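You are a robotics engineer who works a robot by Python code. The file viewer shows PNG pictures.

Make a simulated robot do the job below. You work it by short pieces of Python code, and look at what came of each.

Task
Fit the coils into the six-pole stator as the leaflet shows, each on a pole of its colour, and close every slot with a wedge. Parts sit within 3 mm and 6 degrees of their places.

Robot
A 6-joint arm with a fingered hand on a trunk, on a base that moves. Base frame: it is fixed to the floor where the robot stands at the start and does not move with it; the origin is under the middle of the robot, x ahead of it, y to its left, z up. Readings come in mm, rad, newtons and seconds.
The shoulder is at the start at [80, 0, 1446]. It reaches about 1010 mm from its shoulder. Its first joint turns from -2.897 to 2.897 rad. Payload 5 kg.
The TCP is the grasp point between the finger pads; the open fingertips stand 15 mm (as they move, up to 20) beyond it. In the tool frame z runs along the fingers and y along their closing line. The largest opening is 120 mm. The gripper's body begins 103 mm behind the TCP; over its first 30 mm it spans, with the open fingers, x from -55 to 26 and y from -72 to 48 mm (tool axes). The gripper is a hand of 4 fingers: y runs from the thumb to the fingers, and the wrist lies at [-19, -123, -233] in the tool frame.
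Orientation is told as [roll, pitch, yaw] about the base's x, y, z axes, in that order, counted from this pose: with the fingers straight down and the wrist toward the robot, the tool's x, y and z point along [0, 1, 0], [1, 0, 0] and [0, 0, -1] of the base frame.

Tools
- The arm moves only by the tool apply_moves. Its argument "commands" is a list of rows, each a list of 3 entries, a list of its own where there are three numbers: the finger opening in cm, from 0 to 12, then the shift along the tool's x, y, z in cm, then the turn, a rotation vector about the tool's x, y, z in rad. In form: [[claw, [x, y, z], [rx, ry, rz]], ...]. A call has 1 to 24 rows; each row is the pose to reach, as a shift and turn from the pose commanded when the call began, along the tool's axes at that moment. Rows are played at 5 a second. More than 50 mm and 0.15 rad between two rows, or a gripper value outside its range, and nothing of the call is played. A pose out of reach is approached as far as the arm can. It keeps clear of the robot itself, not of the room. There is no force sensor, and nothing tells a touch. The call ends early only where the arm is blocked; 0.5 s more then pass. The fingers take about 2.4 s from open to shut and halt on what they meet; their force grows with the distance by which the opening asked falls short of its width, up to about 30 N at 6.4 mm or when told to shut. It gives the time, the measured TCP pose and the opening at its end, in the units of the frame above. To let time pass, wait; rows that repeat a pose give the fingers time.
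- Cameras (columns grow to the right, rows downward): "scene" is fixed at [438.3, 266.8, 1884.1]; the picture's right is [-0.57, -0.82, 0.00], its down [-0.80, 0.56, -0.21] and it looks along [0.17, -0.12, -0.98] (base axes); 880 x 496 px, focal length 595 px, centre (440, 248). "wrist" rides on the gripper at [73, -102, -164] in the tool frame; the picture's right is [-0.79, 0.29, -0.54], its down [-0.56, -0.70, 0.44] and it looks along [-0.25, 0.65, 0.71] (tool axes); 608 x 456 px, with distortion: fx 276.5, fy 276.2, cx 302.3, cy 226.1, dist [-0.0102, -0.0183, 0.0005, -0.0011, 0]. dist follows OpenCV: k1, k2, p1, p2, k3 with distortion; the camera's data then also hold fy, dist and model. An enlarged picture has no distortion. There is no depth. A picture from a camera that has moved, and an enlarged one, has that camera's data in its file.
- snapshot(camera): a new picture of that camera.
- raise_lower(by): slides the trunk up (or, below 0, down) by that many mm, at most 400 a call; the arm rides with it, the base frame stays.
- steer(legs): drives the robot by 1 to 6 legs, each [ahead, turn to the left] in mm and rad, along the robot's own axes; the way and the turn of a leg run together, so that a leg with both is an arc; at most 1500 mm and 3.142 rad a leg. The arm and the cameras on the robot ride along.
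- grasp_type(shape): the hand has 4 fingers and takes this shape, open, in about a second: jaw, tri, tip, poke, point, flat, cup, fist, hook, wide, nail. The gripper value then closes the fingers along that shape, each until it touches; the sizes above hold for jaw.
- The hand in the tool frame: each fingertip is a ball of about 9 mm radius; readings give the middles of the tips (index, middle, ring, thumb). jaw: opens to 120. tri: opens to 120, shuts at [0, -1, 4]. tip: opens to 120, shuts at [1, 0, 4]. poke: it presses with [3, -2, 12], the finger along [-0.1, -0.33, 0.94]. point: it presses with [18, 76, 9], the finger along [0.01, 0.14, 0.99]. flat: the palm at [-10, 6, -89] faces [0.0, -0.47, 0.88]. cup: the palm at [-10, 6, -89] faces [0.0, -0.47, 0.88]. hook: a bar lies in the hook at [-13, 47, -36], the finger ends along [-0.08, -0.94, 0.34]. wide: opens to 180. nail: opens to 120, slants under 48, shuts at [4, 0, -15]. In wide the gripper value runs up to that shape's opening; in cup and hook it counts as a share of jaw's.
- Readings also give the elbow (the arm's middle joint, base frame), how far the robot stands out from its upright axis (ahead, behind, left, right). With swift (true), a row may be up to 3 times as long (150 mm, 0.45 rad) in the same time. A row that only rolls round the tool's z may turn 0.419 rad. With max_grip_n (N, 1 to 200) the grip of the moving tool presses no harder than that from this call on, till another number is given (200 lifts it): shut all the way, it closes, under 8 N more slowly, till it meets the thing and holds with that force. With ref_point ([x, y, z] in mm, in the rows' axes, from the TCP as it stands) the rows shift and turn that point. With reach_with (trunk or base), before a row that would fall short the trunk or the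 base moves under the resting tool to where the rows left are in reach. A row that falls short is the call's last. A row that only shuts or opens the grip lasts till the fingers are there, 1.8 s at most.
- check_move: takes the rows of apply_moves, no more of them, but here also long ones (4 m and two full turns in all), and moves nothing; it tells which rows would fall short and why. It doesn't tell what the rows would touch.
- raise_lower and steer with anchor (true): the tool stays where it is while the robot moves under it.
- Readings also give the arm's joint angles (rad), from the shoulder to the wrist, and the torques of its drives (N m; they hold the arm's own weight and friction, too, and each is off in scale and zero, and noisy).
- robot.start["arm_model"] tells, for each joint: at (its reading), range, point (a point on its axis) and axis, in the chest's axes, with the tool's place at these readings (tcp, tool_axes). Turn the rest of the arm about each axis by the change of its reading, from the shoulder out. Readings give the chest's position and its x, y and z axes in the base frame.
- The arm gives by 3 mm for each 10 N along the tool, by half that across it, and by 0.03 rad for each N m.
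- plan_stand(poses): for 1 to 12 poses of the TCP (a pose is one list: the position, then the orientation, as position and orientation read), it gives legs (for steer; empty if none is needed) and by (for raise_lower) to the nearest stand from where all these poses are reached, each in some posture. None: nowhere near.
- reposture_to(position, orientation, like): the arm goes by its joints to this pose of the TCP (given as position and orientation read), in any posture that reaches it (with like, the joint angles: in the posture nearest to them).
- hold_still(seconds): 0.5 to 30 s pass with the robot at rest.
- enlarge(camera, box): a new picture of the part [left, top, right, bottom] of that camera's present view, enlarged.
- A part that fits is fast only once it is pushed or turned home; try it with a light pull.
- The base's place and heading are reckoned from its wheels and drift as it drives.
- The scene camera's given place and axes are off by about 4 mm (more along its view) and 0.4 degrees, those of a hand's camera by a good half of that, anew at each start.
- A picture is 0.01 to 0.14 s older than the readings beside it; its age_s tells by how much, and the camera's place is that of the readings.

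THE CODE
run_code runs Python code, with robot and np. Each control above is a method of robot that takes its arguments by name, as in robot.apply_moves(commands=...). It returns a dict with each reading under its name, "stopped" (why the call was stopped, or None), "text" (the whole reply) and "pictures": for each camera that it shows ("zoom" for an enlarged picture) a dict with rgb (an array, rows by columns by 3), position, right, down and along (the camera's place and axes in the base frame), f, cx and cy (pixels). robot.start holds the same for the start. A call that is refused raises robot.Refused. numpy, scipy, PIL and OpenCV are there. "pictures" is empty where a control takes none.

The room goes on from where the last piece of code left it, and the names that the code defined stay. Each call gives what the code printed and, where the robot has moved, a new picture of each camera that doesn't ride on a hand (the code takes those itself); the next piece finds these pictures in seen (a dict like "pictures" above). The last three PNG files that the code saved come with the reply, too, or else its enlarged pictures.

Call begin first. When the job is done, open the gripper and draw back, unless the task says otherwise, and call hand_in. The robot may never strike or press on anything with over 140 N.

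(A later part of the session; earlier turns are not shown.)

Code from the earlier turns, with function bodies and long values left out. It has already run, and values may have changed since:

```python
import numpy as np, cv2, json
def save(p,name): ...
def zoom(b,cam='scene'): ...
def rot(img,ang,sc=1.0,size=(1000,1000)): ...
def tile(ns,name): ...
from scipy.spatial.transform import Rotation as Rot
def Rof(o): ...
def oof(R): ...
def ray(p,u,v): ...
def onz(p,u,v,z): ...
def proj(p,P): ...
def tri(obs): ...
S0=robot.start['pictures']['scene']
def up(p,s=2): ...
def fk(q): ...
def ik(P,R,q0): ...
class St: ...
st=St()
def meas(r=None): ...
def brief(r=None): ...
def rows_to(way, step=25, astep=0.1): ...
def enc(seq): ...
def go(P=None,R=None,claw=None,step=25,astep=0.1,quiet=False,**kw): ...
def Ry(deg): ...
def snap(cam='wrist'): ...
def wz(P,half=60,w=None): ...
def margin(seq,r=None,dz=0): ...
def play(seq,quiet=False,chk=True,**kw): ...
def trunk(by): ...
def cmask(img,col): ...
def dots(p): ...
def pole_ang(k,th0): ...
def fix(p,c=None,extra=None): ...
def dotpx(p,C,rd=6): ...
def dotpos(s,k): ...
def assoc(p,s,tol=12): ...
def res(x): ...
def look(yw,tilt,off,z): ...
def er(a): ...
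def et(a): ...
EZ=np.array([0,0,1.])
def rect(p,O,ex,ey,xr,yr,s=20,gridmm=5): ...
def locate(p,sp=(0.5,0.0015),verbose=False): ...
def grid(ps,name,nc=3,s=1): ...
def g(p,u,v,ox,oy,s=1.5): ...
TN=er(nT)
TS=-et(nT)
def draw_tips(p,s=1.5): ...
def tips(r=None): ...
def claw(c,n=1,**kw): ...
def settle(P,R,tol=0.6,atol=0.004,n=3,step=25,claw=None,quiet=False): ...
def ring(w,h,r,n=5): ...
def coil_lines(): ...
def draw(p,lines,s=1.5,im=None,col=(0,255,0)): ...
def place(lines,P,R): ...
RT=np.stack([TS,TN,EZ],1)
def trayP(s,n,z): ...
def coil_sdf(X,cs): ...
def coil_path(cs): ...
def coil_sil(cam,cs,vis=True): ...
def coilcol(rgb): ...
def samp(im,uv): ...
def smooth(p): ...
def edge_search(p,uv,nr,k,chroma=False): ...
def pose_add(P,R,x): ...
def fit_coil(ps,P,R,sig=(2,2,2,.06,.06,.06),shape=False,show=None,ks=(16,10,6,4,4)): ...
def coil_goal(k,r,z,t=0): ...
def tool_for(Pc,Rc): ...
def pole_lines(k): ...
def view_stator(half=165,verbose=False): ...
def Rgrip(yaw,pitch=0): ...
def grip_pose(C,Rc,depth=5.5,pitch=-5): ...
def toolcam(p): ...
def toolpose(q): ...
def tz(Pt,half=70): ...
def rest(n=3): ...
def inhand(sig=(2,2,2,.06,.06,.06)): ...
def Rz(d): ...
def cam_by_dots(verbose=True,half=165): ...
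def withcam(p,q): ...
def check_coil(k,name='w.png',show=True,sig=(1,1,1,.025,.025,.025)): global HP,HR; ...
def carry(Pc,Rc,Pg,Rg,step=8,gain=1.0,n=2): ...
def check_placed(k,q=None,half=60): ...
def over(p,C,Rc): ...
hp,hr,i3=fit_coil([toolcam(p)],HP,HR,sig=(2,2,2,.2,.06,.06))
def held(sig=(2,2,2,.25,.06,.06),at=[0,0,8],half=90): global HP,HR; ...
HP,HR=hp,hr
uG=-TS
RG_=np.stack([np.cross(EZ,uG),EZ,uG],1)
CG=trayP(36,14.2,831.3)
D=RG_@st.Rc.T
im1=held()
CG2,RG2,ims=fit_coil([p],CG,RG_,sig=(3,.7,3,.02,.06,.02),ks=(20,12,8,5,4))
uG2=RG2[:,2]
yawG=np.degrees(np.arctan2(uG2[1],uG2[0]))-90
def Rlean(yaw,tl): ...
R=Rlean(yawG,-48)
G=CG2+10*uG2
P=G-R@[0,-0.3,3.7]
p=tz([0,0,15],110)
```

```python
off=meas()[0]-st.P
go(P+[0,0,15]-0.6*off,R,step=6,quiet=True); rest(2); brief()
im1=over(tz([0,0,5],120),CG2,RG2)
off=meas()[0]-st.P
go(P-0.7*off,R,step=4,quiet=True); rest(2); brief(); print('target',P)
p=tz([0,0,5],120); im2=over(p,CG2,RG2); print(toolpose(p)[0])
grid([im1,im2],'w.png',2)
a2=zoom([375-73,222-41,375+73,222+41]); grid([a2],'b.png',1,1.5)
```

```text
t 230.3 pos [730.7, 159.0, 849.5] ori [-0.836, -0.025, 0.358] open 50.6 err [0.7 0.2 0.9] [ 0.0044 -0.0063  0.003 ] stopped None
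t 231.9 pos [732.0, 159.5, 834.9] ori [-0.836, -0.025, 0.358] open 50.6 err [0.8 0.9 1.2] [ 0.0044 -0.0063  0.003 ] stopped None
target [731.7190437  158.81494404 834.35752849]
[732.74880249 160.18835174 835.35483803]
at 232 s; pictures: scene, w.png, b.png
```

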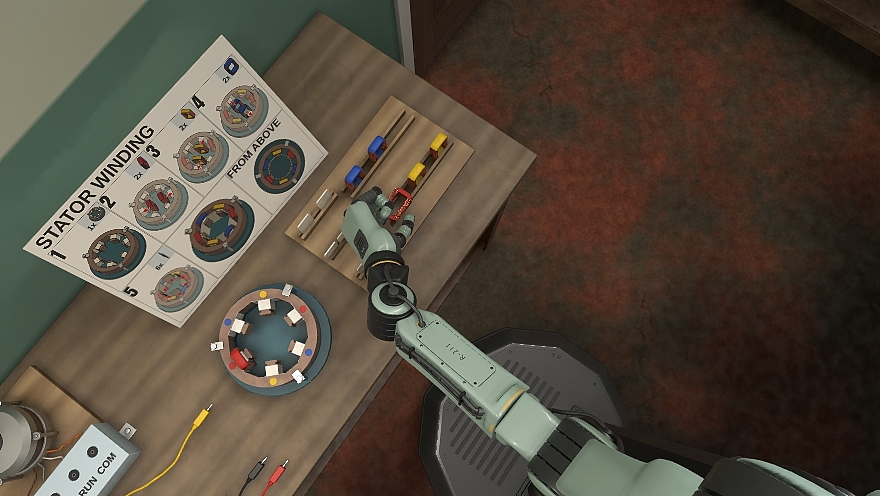

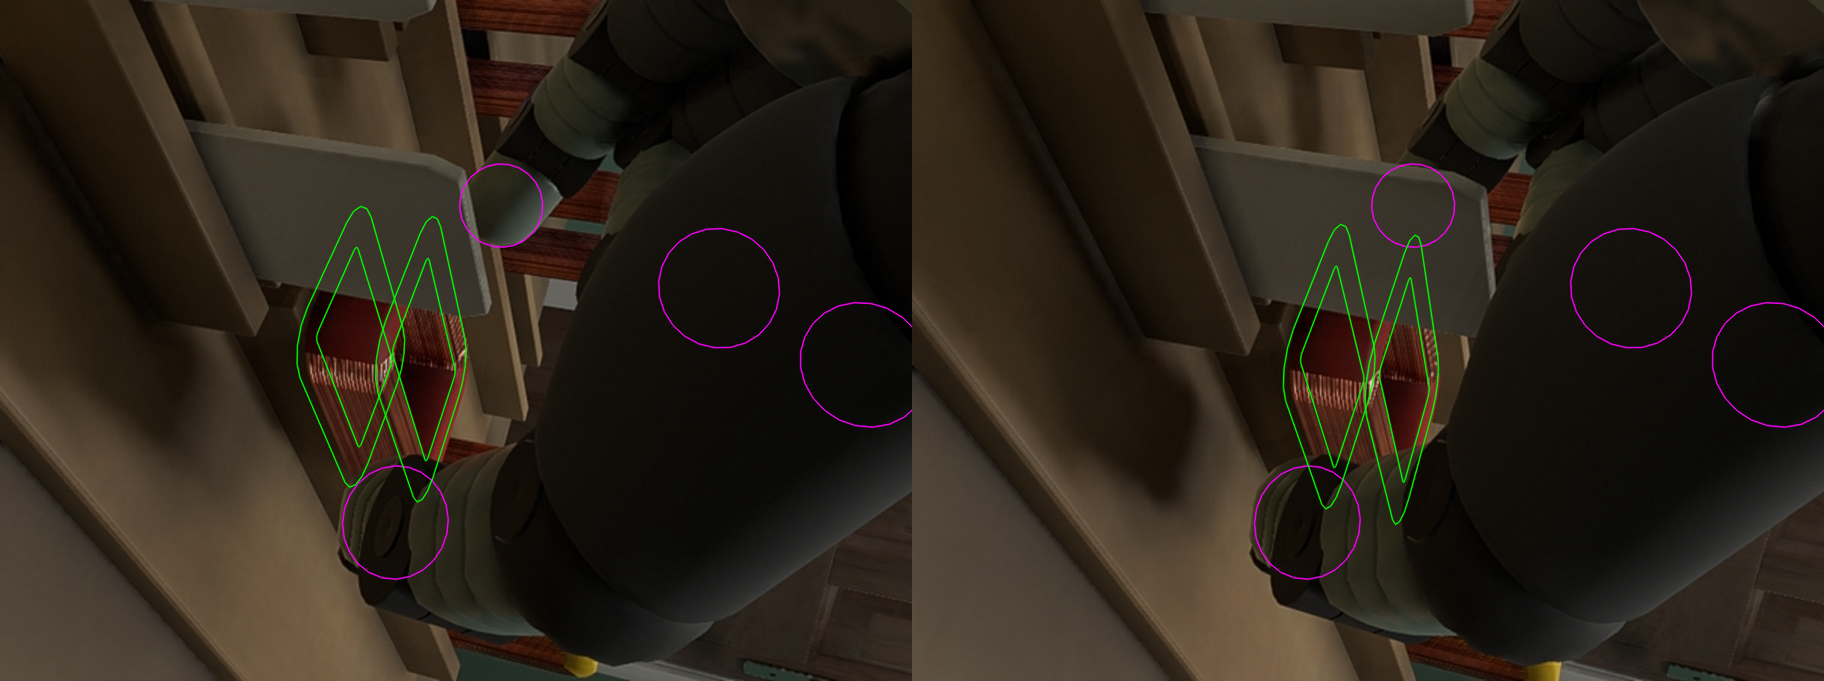

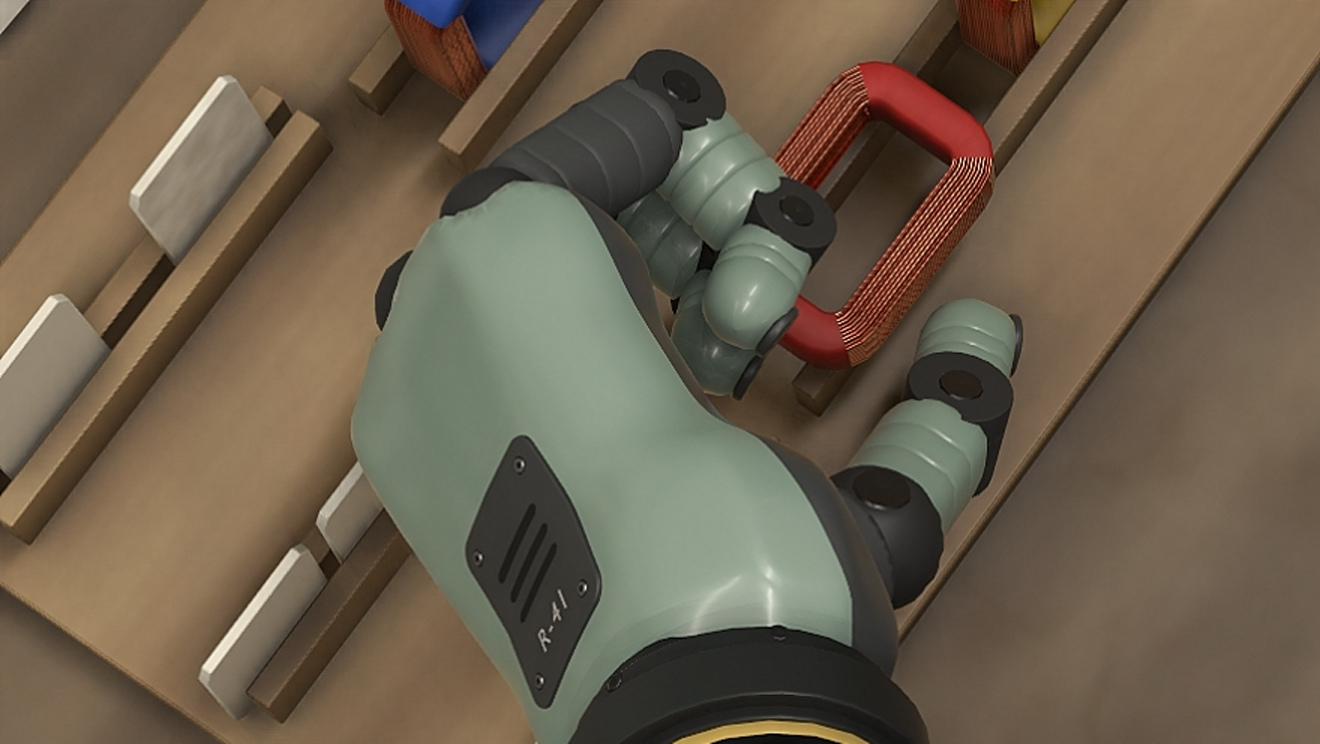

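```python
go(st.P+[0,0,-0.8],quiet=True)
claw(0.0,6,max_grip_n=10); claw(0.0,3)
p=tz([0,0,5],90); Pg,Rg=toolpose(p); HP=Rg.T@(CG2-Pg); HR=Rg.T@RG2
go(st.P+[0,0,12],step=4,quiet=True); go(st.P+[0,0,45],step=10,quiet=True); rest(1)
im1=held(sig=(2,2,2,.12,.06,.06))
assert st.r['opening']>30
go(trayP(50,-82,885),step=12,quiet=True); rest(1); im2=held(sig=(1,1,1,.06,.03,.03))
grid([im1,im2],'w.png',2)
```

```text
open 35.5 gap 36.0 [[1.1, 25.5, 4.8], [-11.3, -3.1, -67.4], [0.2, -28.5, 3.6]] t 234.5
open 35.5 gap 36.0 [[1.1, 25.5, 4.8], [-10.5, -2.8, -68.9], [0.2, -28.5, 3.6]] t 235.2
coil fit: shift [-0.72  0.55 -0.38] turn deg [-0.8 -1.6  0.5] sd [1.07 0.48 1.32] [0.3 1.9 0.6] pts [27] rms 0.34
t 237.7 long axis elevation 1.4 centre [735.3 146.3 889.9] pinch in coil [-0.4 -0.3  9.9] open 35.5
!! t: 239.7
position: [668.8, 112.3, 886.7]
orientation: [-0.838, -0.02, 0.356]
opening: 35.5
shape: tip
fingertips: [[1.1, 25.5, 4.8], [-11.1, -2.9, -70.7], [-33.6, -4.8, -78.1], [2.0, -28.3, 3.0]]
joint angles: [0.206, -0.288, 0.0, 1.696, -0.836, -0.634, -0.026]
joint torques: [-0.96, 6.14, -0.38, 9.93, -0.91, 0.94, 0.31]
elbow: [169.2, 177.3, 1147.6]
out of reach, approached as far as the arm can: row 8 (row 8: the arm would meet the robot's body; short by 9.0 mm and 0.0 rad)
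joints allow a turn about the tool's z of: [2.443, -3.316]
trunk travel left (down, up): [-829.0, 11.0]
robot x, y, heading: [170.1, 161.2, 0.33]
stands out: [511.0, 296.0, 338.0, 338.0]
chest position: [171.1, 160.6, 1548.1]
chest axes: [[0.9449, 0.3273, -0.0003], [-0.3273, 0.9449, 0.0], [0.0003, 0.0, 1.0]]
Traceback (most recent call last):
  File "code45", line 8, in <module>
    go(trayP(50,-82,885),step=12,quiet=True); rest(1); im2=held(sig=(1,1,1,.06,.03,.03))
    ~~^^^^^^^^^^^^^^^^^^^^^^^^^^^^^^^^^^^^^^
  File "code8", line 37, in go
    return play(rows_to([(P,R,claw)],step,astep),quiet,**kw)
  File "code10", line 15, in play
    return _play(seq,quiet,**kw)
  File "code8", line 33, in play
    raise RuntimeError('move fell short')
RuntimeError: move fell short
at 240 s; pictures: scene, 345_zoom.png, 349_zoom.png
```

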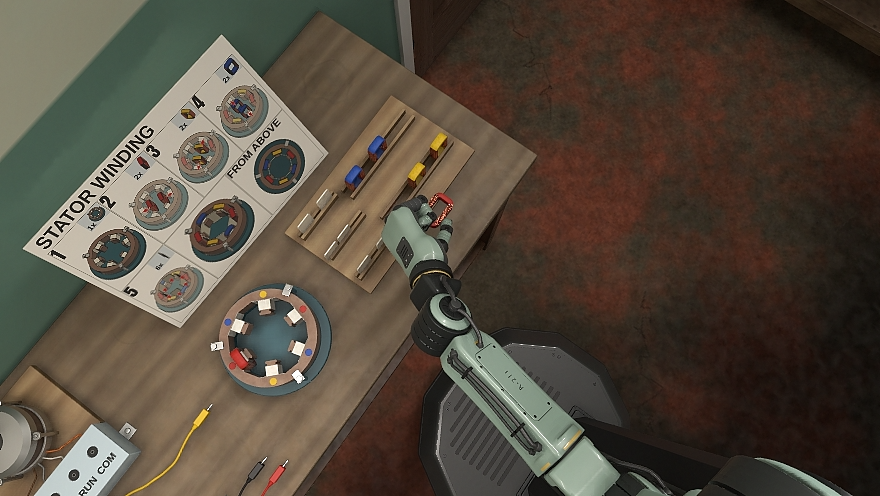

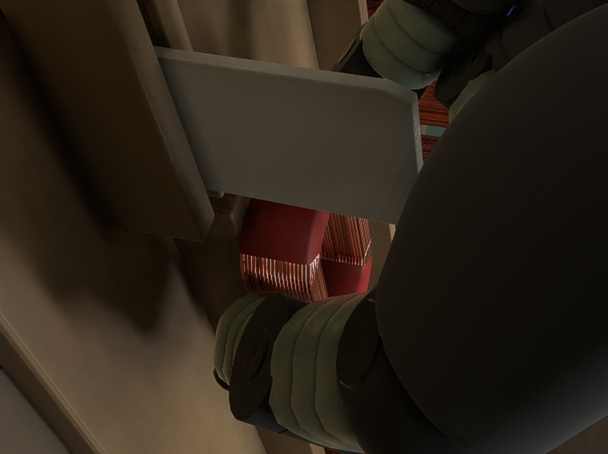

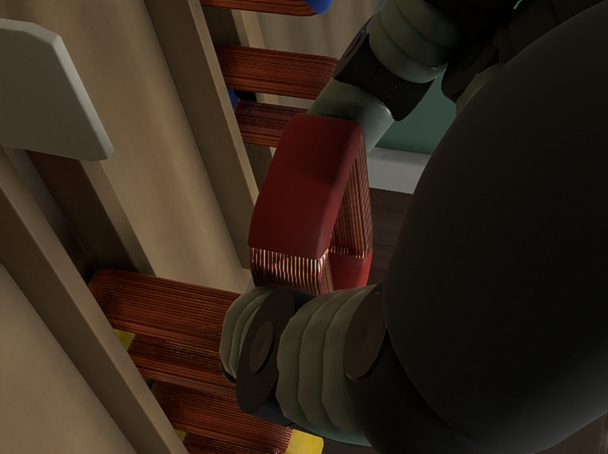

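```python
im1=held(sig=(1,1,1,.06,.03,.03))
yv=st.Rc[:,0].copy(); yv[2]=0; yv/=np.linalg.norm(yv)
RU=np.stack([yv,np.cross(EZ,yv),EZ],1); D=RU@st.Rc.T
print(np.degrees(Rot.from_matrix(D).as_rotvec()), RU.round(3))
R2=D@st.R; G1=trayP(50,-50,890); G2=trayP(50,-78,890)
way=[(G1,None,None),(G1,R2,None),(G2,R2,None),(G2-[0,0,45],R2,None)]
seq=rows_to(way,50,.15); print(len(seq),margin(seq))
print(robot.check_move(commands=enc(seq))['text'])
```

```text
coil fit: shift [-0.1  -0.17  0.23] turn deg [-0.3 -0.4 -1.8] sd [0.64 0.27 0.76] [0.3 1.5 0.5] pts [22] rms 0.45
t 239.7 long axis elevation 1.5 centre [673.9  99.9 884.5] pinch in coil [-0.2 -0.2  9.7] open 35.5
[84.31011679 26.83003862  0.54395058] [[-0.955  0.297  0.   ]
 [-0.297 -0.955  0.   ]
 [ 0.     0.     1.   ]]
14 (np.float64(0.4587089546629497), np.float64(5.236264184426265e-13), array([ 1.04024561,  0.23480136,  0.        ,  0.96712566,  0.96025959, -1.45324023, -1.02577161]))
every row is in reach
fingertips at the last pose, as now bent (base frame): [[678.0, 113.0, 843.0], [666.0, 48.0, 890.0], [670.0, 27.0, 882.0], [627.0, 97.0, 842.0]]
at 240 s; pictures: scene, 352_zoom.png
```

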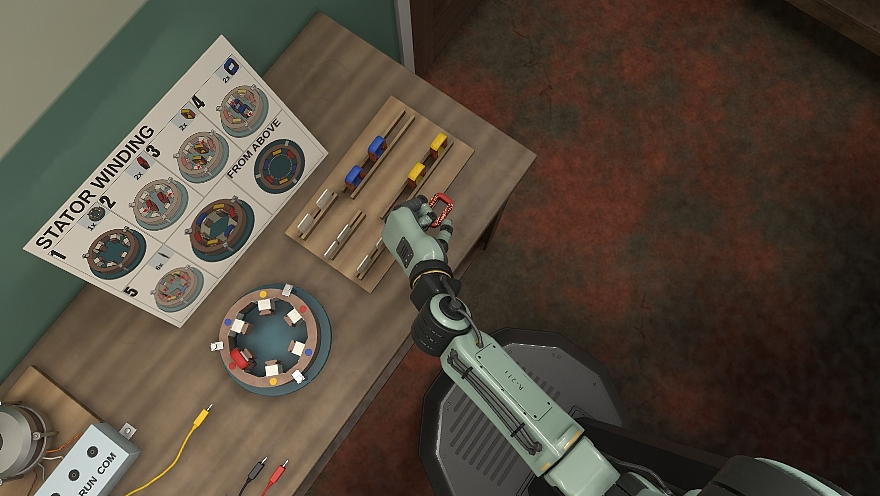

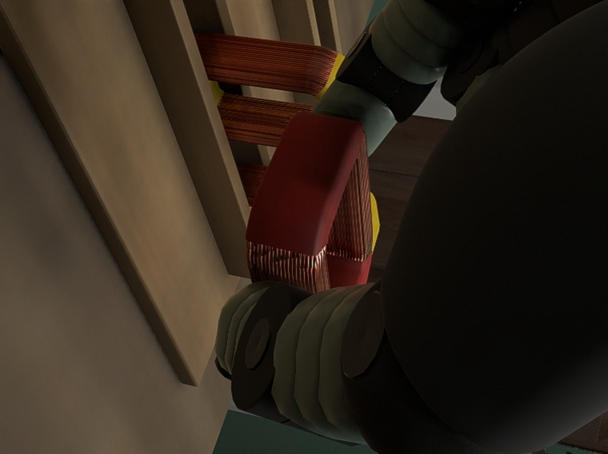

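```python
play(rows_to([(G1,None,None),(G1,R2,None),(G2,R2,None),(G2-[0,0,32],R2,None)],10,.07)); rest(2)
im1=held(sig=(1,1,1,.04,.03,.03),at=[-5,0,8],half=80)
print(np.degrees(Rot.from_matrix(RU@st.Rc.T).as_rotvec()))
w=fix(snap()); c=proj(S0,st.Pc)[0]; a2=zoom([c[0]-73,c[1]-41,c[0]+73,c[1]+41])
grid([im1,up(w,1.5)],'w.png',2); grid([a2],'b.png',1,1.5)
```

```text
t 247.1 pos [655.2, 102.2, 857.2] ori [0.71, -0.051, 0.3] open 34.0 err [-0.   0.9 -0.8] [0.0016 0.0041 0.0046] stopped None
coil fit: shift [-0.16  0.55 -0.5 ] turn deg [1.2 0.7 0.8] sd [0.58 0.27 0.71] [0.3 0.9 0.4] pts [52] rms 0.53
t 247.5 long axis elevation 88.7 centre [654.5 103.1 845.9] pinch in coil [-0.2 -0.6 10.2] open 34.0
[ 1.00700167  0.75589588 -0.96627208]
at 248 s; pictures: scene, w.png, b.png
```

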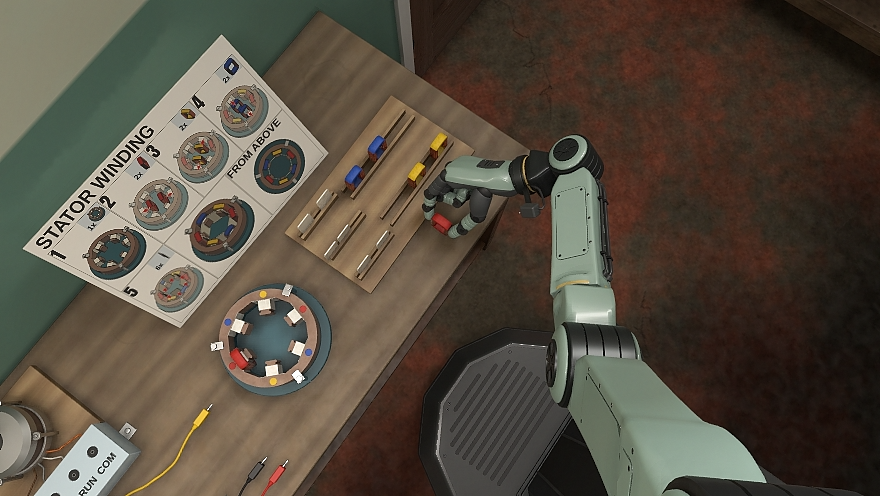

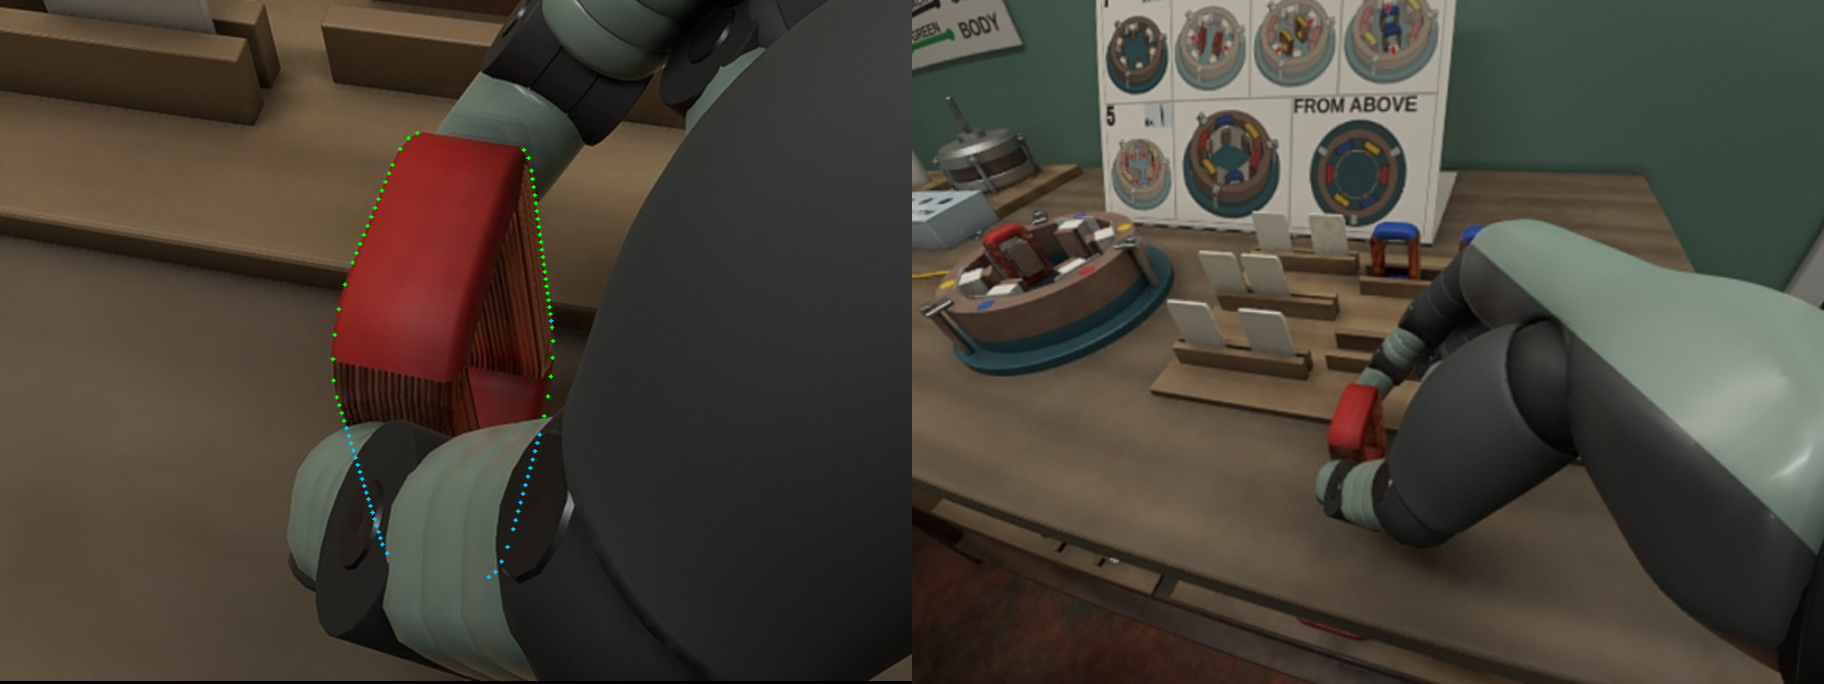

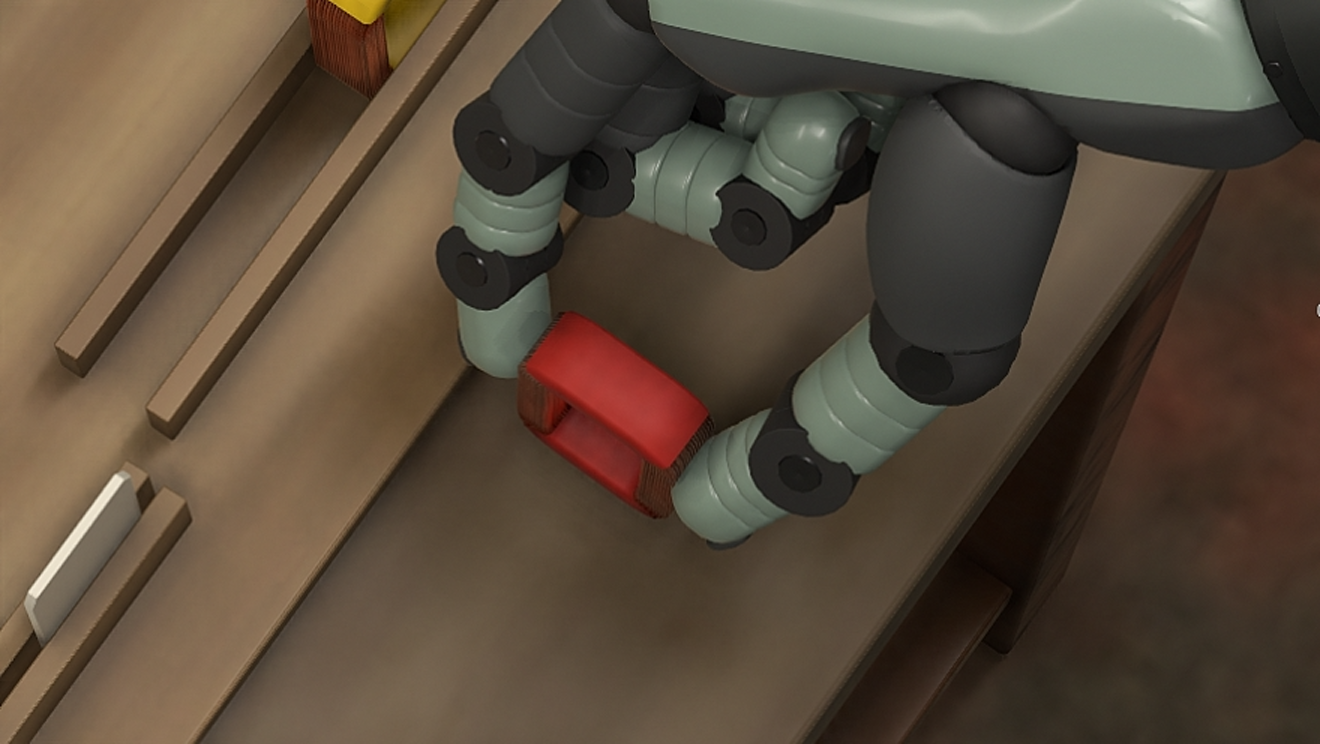

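```python
carry(st.Pc,st.Rc,np.r_[st.Pc[:2],835.5],RU,step=3); held(sig=(1,1,1,.03,.02,.02),at=[-5,0,8],half=80); brief()
for i in range(3):
    go(st.P-[0,0,1.5],quiet=True); rest(1); im1=held(sig=(.5,.5,.5,.03,.02,.02),at=[-5,0,8],half=80); brief(); print(st.r['joint torques'])
grid([im1],'w.png',1)
```

```text
coil fit: shift [-0.22 -0.09 -0.24] turn deg [ 0.1 -0.  -0.1] sd [0.57 0.28 0.7 ] [0.3 0.8 0.4] pts [51] rms 0.51
t 249.0 long axis elevation 89.8 centre [655.9 102.2 833.7] pinch in coil [ 0.  -0.5 10.4] open 34.0
t 249.0 pos [654.5, 101.8, 848.1] ori [0.728, -0.046, 0.28] open 34.0 err [-0.8  0.7  0.6] [-0.0001  0.0007  0.0024] stopped None
coil fit: shift [ 0.01  0.01 -0.1 ] turn deg [ 0.1 -0.1  0. ] sd [0.33 0.16 0.39] [0.3 0.8 0.3] pts [50] rms 0.49
t 249.9 long axis elevation 89.9 centre [654.4 102.5 832.1] pinch in coil [ 0.  -0.4 10.5] open 34.0
t 249.9 pos [656.5, 101.5, 846.5] ori [0.728, -0.046, 0.28] open 34.0 err [1.2 0.4 0.5] [-0.0001  0.0007  0.0024] stopped None
[-0.64, 16.2, -0.07, 7.24, 1.99, -0.75, 0.19]
coil fit: shift [-0.03 -0.01 -0.06] turn deg [ 0.  -0.1 -0. ] sd [0.33 0.16 0.39] [0.3 0.8 0.3] pts [51] rms 0.47
t 250.6 long axis elevation 89.8 centre [656.  101.8 831.3] pinch in coil [ 0.1 -0.4 10.6] open 34.0
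t 250.6 pos [656.5, 101.2, 843.8] ori [0.728, -0.046, 0.28] open 34.0 err [ 1.2  0.1 -0.7] [-0.0001  0.0007  0.0024] stopped None
[-0.66, 15.22, -0.18, 7.58, 1.89, -0.85, 0.25]
coil fit: shift [-0.04 -0.04 -0.03] turn deg [ 0.  -0.1 -0.1] sd [0.33 0.16 0.39] [0.3 0.8 0.3] pts [52] rms 0.48
t 251.4 long axis elevation 89.7 centre [653.9 101.9 828.8] pinch in coil [ 0.1 -0.4 10.6] open 34.2
t 251.4 pos [655.4, 100.6, 843.4] ori [0.728, -0.046, 0.28] open 34.2 err [ 0.1 -0.5  0.4] [-0.0001  0.0007  0.0024] stopped None
[-0.64, 15.37, -0.32, 7.69, 1.86, -0.84, 0.23]
at 251 s; pictures: scene, w.png
```

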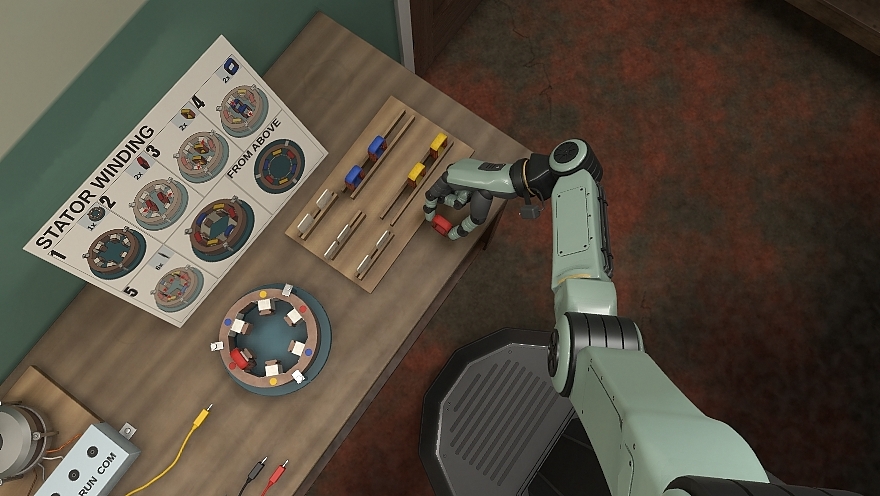

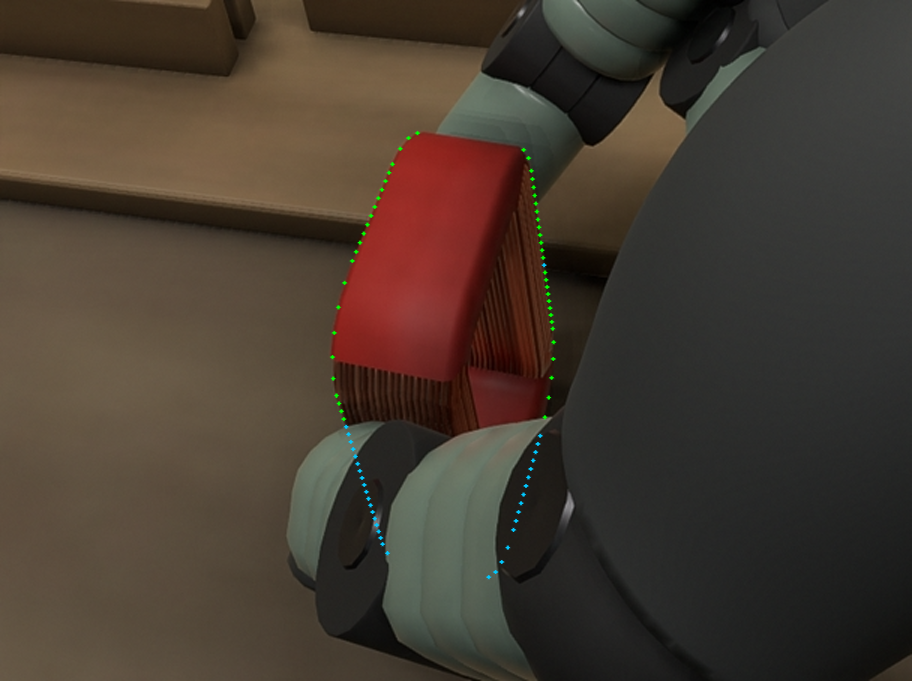

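```python
p=fix(wz(trayP(-20,-25,812),60)); 
X=rect(p,trayP(0,0,808.5),TS,TN,(-60,30),(-60,0),9)
Y=rect(p,trayP(0,-40,0),TS,EZ,(-60,30),(785,845),9)
grid([X,Y],'a.png',2)
```

```text
at 251 s; pictures: a.png
```

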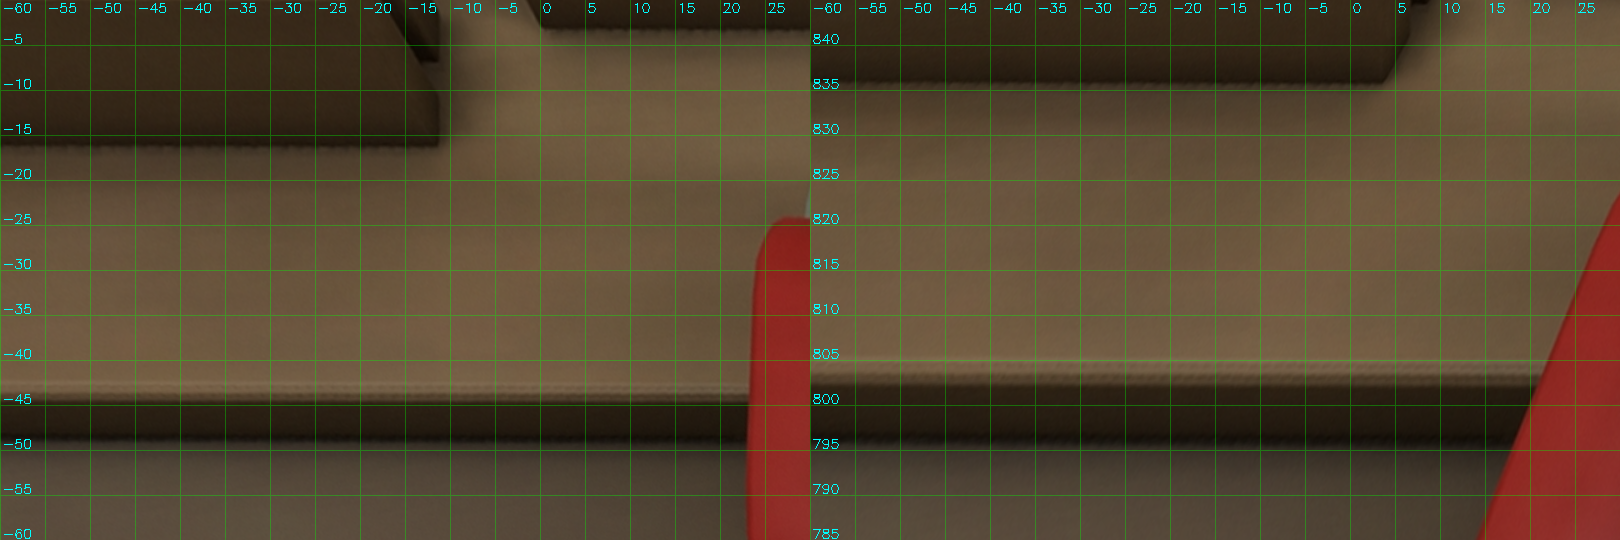

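```python
for i in range(3):
    go(st.P-[0,0,1.3],quiet=True); rest(1); im1=held(sig=(.5,.5,.5,.03,.02,.02),at=[-5,0,8],half=80); brief(); print(st.r['joint torques'])
grid([im1],'w.png',1)
```

```text
coil fit: shift [-0.3   0.04  0.19] turn deg [ 0.8 -0.5 -0.2] sd [0.33 0.16 0.38] [0.3 0.7 0.3] pts [49] rms 0.47
t 252.0 long axis elevation 88.9 centre [654.7 102.6 829.5] pinch in coil [ 0.5 -0.3 10.4] open 34.8
t 252.0 pos [654.5, 101.8, 842.7] ori [0.728, -0.046, 0.28] open 34.8 err [-0.8  0.7  1. ] [-0.0001  0.0007  0.0024] stopped None
[-0.41, 13.94, -0.3, 7.03, 1.29, -0.78, 0.13]
coil fit: shift [-0.36 -0.32  0.4 ] turn deg [ 0.  -0.9 -0.5] sd [0.33 0.17 0.38] [0.3 0.8 0.3] pts [49] rms 0.54
t 252.7 long axis elevation 88.2 centre [655.2 102.9 828.6] pinch in coil [ 1.  0. 10.] open 35.2
t 252.7 pos [655.3, 101.1, 841.2] ori [0.729, -0.045, 0.281] open 35.2 err [-0.  -0.   0.8] [0.0006 0.002  0.0035] stopped None
[-0.37, 13.22, -0.2, 6.25, 0.69, -0.46, 0.05]
coil fit: shift [-0.3  -0.28  0.35] turn deg [ 0.1 -0.6 -0.3] sd [0.33 0.17 0.37] [0.3 0.7 0.3] pts [50] rms 0.48
t 253.4 long axis elevation 87.7 centre [654.5 102.4 828.1] pinch in coil [1.4 0.4 9.6] open 35.5
t 253.4 pos [656.2, 100.3, 840.7] ori [0.73, -0.046, 0.281] open 35.5 err [ 0.9 -0.8  1.6] [0.0019 0.0013 0.0035] stopped None
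[-0.22, 12.18, -0.04, 5.44, 0.15, -0.14, -0.06]
at 253 s; pictures: scene, w.png
```

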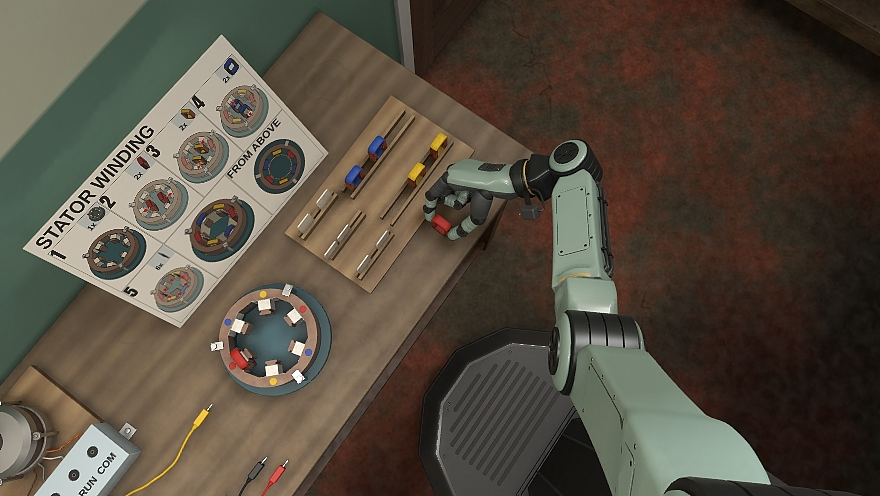

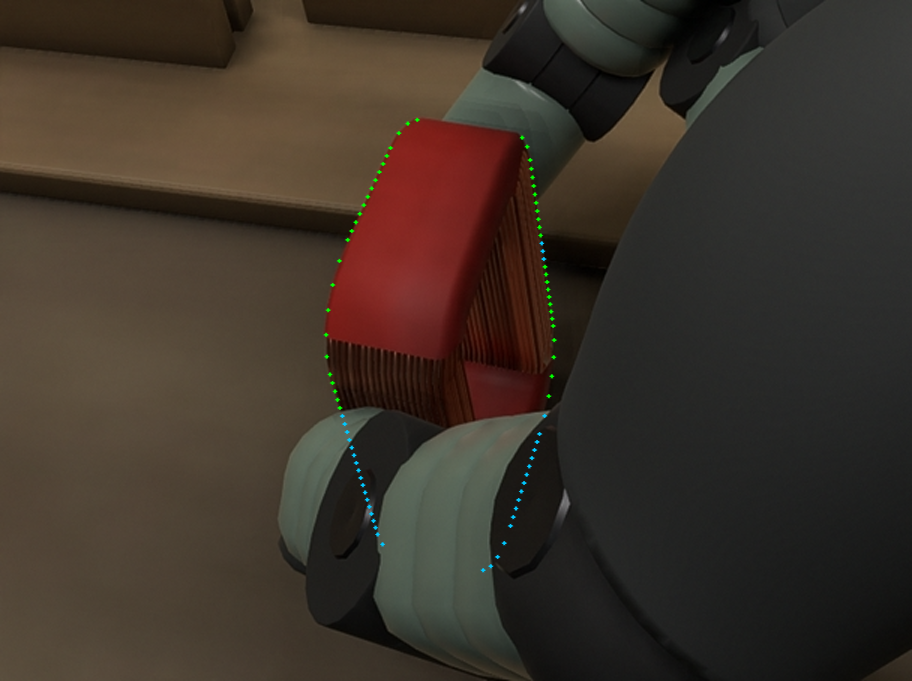

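```python
go(st.P+[0,0,2.6],quiet=True); rest(1); CS_=st.Pc.copy()
claw(4.2,3); claw(5.5,4)
go(st.P-25*st.R[:,2]+[0,0,10],step=6,quiet=True); go(st.P+[0,0,50],step=12,quiet=True)
CS_[2]=830
R=Ry(105); way=[(CS_+[0,0,105],Ry(20),None),(CS_+[0,0,105],R,None),(CS_+[0,0,65]-8*R[:,1],R,None)]
print(robot.check_move(commands=enc(rows_to(way,60,.2)))['text'])
```

```text
open 42.3 gap 42.6 [[0.5, 30.0, 4.7], [-11.3, -5.3, -56.8], [-0.3, -30.6, 2.6]] t 255.9
open 54.7 gap 55.0 [[-0.4, 36.7, 5.1], [-10.8, -4.1, -56.5], [0.5, -36.3, 1.7]] t 257.3
would fall short: row 12 (row 12: joint 5 at its end (1 is at the shoulder); short by 2.0 mm and 0.07 rad; another posture of the arm reaches the last pose; with reach_with the robot looks for a place from which the rows are in reach)
fingertips at the last pose, as now bent (base frame): [[647.0, 130.0, 889.0], [668.0, 94.0, 950.0], [690.0, 95.0, 960.0], [666.0, 59.0, 891.0]]
at 260 s; pictures: scene
```

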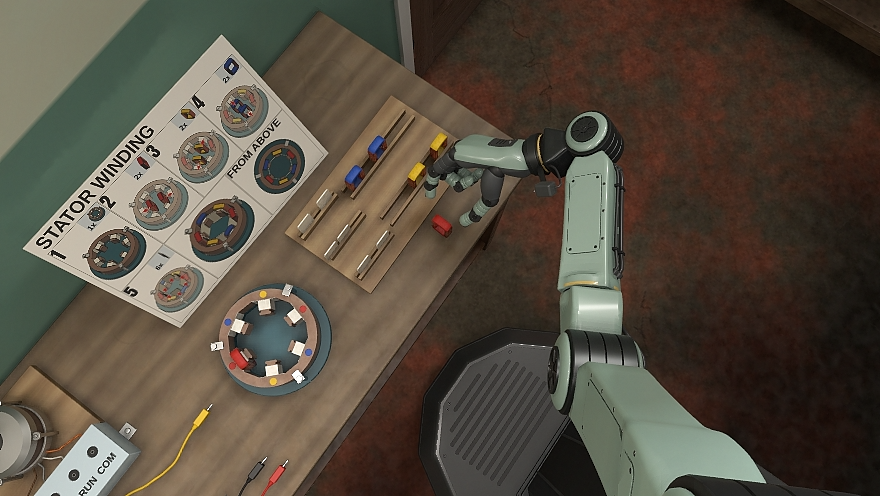

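```python
print(np.degrees(np.arctan2(RU[1,1],RU[0,1])))
for yw in (106,-74):
  for z in (858,880,900,930):
    for pt in (0,-5):
        m,e,q=margin(rows_to([(CS_*[1,1,0]+[0,0,z],Rgrip(20,pt),None),(None,Rgrip(yw,pt),None)],60,.2)); print(yw,z,pt,round(m,2),round(e,1),q.round(2))
```

```text
-72.70910461687686
106 858 0 0.17 0.0 [ 0.73  0.34  0.    1.09  0.51 -1.83 -2.22]
106 858 -5 0.16 0.0 [ 0.76  0.39  0.    0.97  0.56 -1.85 -2.26]
106 880 0 0.11 0.0 [ 0.73  0.32  0.    1.18  0.52 -1.9  -2.18]
106 880 -5 0.09 0.0 [ 0.76  0.37  0.    1.07  0.57 -1.91 -2.22]
106 900 0 0.05 0.0 [ 0.73  0.31  0.    1.25  0.53 -1.95 -2.15]
106 900 -5 0.04 0.0 [ 0.76  0.36  0.    1.15  0.58 -1.97 -2.18]
106 930 0 -0.02 0.0 [ 0.73  0.31  0.    1.35  0.55 -2.03 -2.1 ]
106 930 -5 -0.04 0.0 [ 0.76  0.34  0.    1.26  0.61 -2.05 -2.12]
-74 858 0 0.49 0.0 [ 0.25 -0.05  0.    1.58 -0.64 -1.43  1.43]
-74 858 -5 0.5 0.0 [ 0.2  -0.05  0.    1.55 -0.73 -1.43  1.51]
-74 880 0 0.48 0.0 [ 0.25 -0.05  0.    1.65 -0.63 -1.48  1.39]
-74 880 -5 0.48 0.0 [ 0.2  -0.06  0.    1.63 -0.73 -1.47  1.47]
-74 900 0 0.47 0.0 [ 0.25 -0.05  0.    1.72 -0.63 -1.53  1.36]
-74 900 -5 0.47 0.0 [ 0.2  -0.06  0.    1.69 -0.73 -1.52  1.43]
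-74 930 0 0.41 0.0 [ 0.25 -0.05  0.    1.8  -0.63 -1.6   1.31]
-74 930 -5 0.42 0.0 [ 0.2  -0.06  0.    1.78 -0.72 -1.58  1.37]
at 260 s; pictures: none, as the robot has not moved
```

```python
go(CS_+[0,0,105],Ry(40),quiet=True)
st.r=robot.grasp_type(shape='tri'); st.claw=12; claw(3.2,9)
Rc=np.stack([np.cross(er(np.radians(107)),EZ),er(np.radians(107)),EZ],1)
go(CS_+[0,0,62],Ry(80),quiet=True); go(CS_+[0,0,58]-8*Rc[:,1],Rgrip(107,-3),quiet=True); rest(2)
p=tz([0,8,48],65); C2,R2c,ims=fit_coil([p],CS_,Rc,sig=(4,4,1,.01,.01,.06),ks=(30,20,12,6,4,4)); grid(ims,'w.png',1); print(C2,np.degrees(np.arctan2(R2c[1,1],R2c[0,1])))
```

```text
open 32.4 gap 33.2 [[11.1, 25.3, 5.4], [-10.8, 24.8, 5.4], [-0.2, -26.2, 3.3]] t 266.9
coil fit: shift [ 0.93 -0.21  0.36] turn deg [ 0.2 -0.4 -1.2] sd [0.16 0.29 0.53] [0.2 0.3 0.3] pts [107] rms 0.57
[655.44835763 102.51957774 830.35868139] 105.81190391643327
at 271 s; pictures: scene, w.png
```

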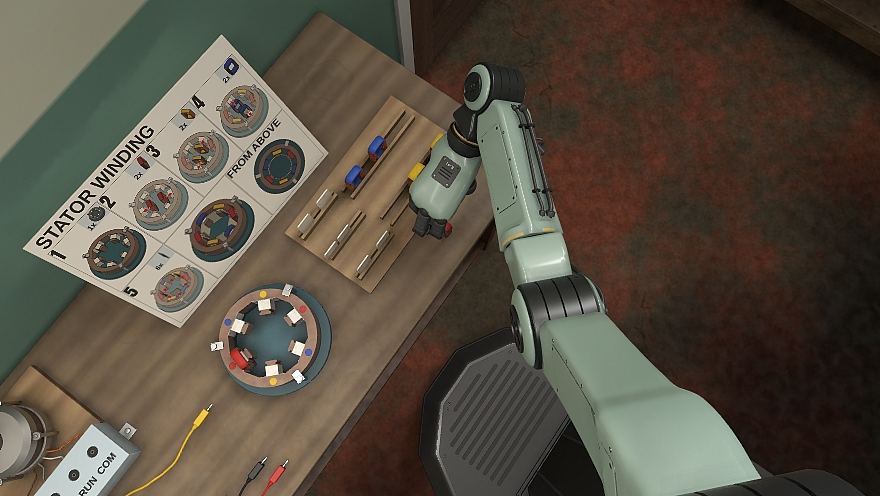

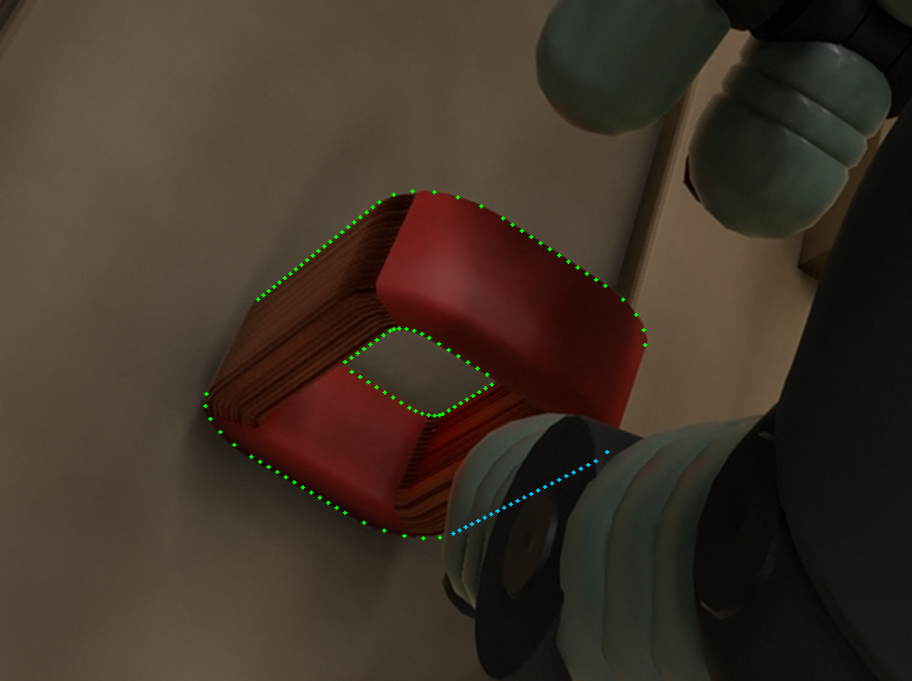

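```python
HRD=Rgrip(20,-4.5).T@RT; TOPD=np.array([-0.2,-1.2,-2.3]); HPD=TOPD-29.5*HRD[:,2]
def grip_coil(C,Rc,sig=(2,2,1.2,.012,.012,.04)):
    global HP,HR
    yaw=np.degrees(np.arctan2(Rc[1,1],Rc[0,1])); R=Rgrip(yaw,-4.5); P=C-R@HPD
    go(P+[0,0,22],R,step=12,quiet=True); go(P+[0,0,4],R,step=6,quiet=True); rest(2)
    for it in range(3):
        p=tz([0,0,20]); Pm,Rm=toolpose(p)
        hp,hr,ims=fit_coil([toolcam(p)],Rm.T@(C-Pm),Rm.T@Rc,sig=sig,ks=(16,10,6,4))
        d=hp+29.5*hr[:,2]-TOPD; print(' head off in tool',d.round(1))
        if np.abs(d).max()<0.8: break
        go(st.P+st.R@d,step=3,quiet=True); rest(2)
    HP,HR=hp,hr
    claw(0.0,6,max_grip_n=12); claw(0.0,2)
    return ims[0]
def top_in_hand():
    t=HP+29.5*HR[:,2]; f=np.array(st.r['fingertips'])[[0,1,3]]
    print('top in tool',t.round(1),'depth of tips',(-(f-t)@HR[:,2]).round(1),'open',st.r['opening'])
im1=grip_coil(C2,R2c)
go(st.P+[0,0,8],step=4,quiet=True); rest(1); HP,HR,im2=inhand(); top_in_hand()
grid([im1,im2],'w.png',2)
```

```text
coil fit: shift [-1.19 -0.42 -0.3 ] turn deg [0.1 0.1 0.1] sd [0.16 0.29 0.48] [0.2 0.3 0.3] pts [96] rms 0.63
 head off in tool [ 0.9 -0.5  3.9]
coil fit: shift [-1.32 -0.34 -0.3 ] turn deg [0.1 0.1 0.2] sd [0.16 0.29 0.46] [0.2 0.3 0.3] pts [98] rms 0.62
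 head off in tool [0.1 0.6 0.2]
open 8.6 gap 11.3 [[11.1, 12.4, 4.2], [-11.2, 12.0, 5.2], [0.8, -17.1, 2.0]] t 276.8
open 8.6 gap 11.3 [[11.1, 12.4, 4.2], [-11.2, 12.0, 5.2], [0.8, -17.1, 2.0]] t 277.3
coil fit: shift [ 0.04 -1.36 -0.22] turn deg [ 0.4  0.7 -0.3] sd [0.22 0.45 0.72] [0.2 0.3 0.4] pts [84] rms 0.65
open 8.4 gap 11.3 [[11.1, 12.4, 4.2], [-11.2, 12.0, 5.2], [0.8, -17.1, 2.0]] t 278.4
top in tool [-0.4 -2.1 -2. ] depth of tips [5.2 6.1 5. ] open 8.4
at 278 s; pictures: scene, w.png
```

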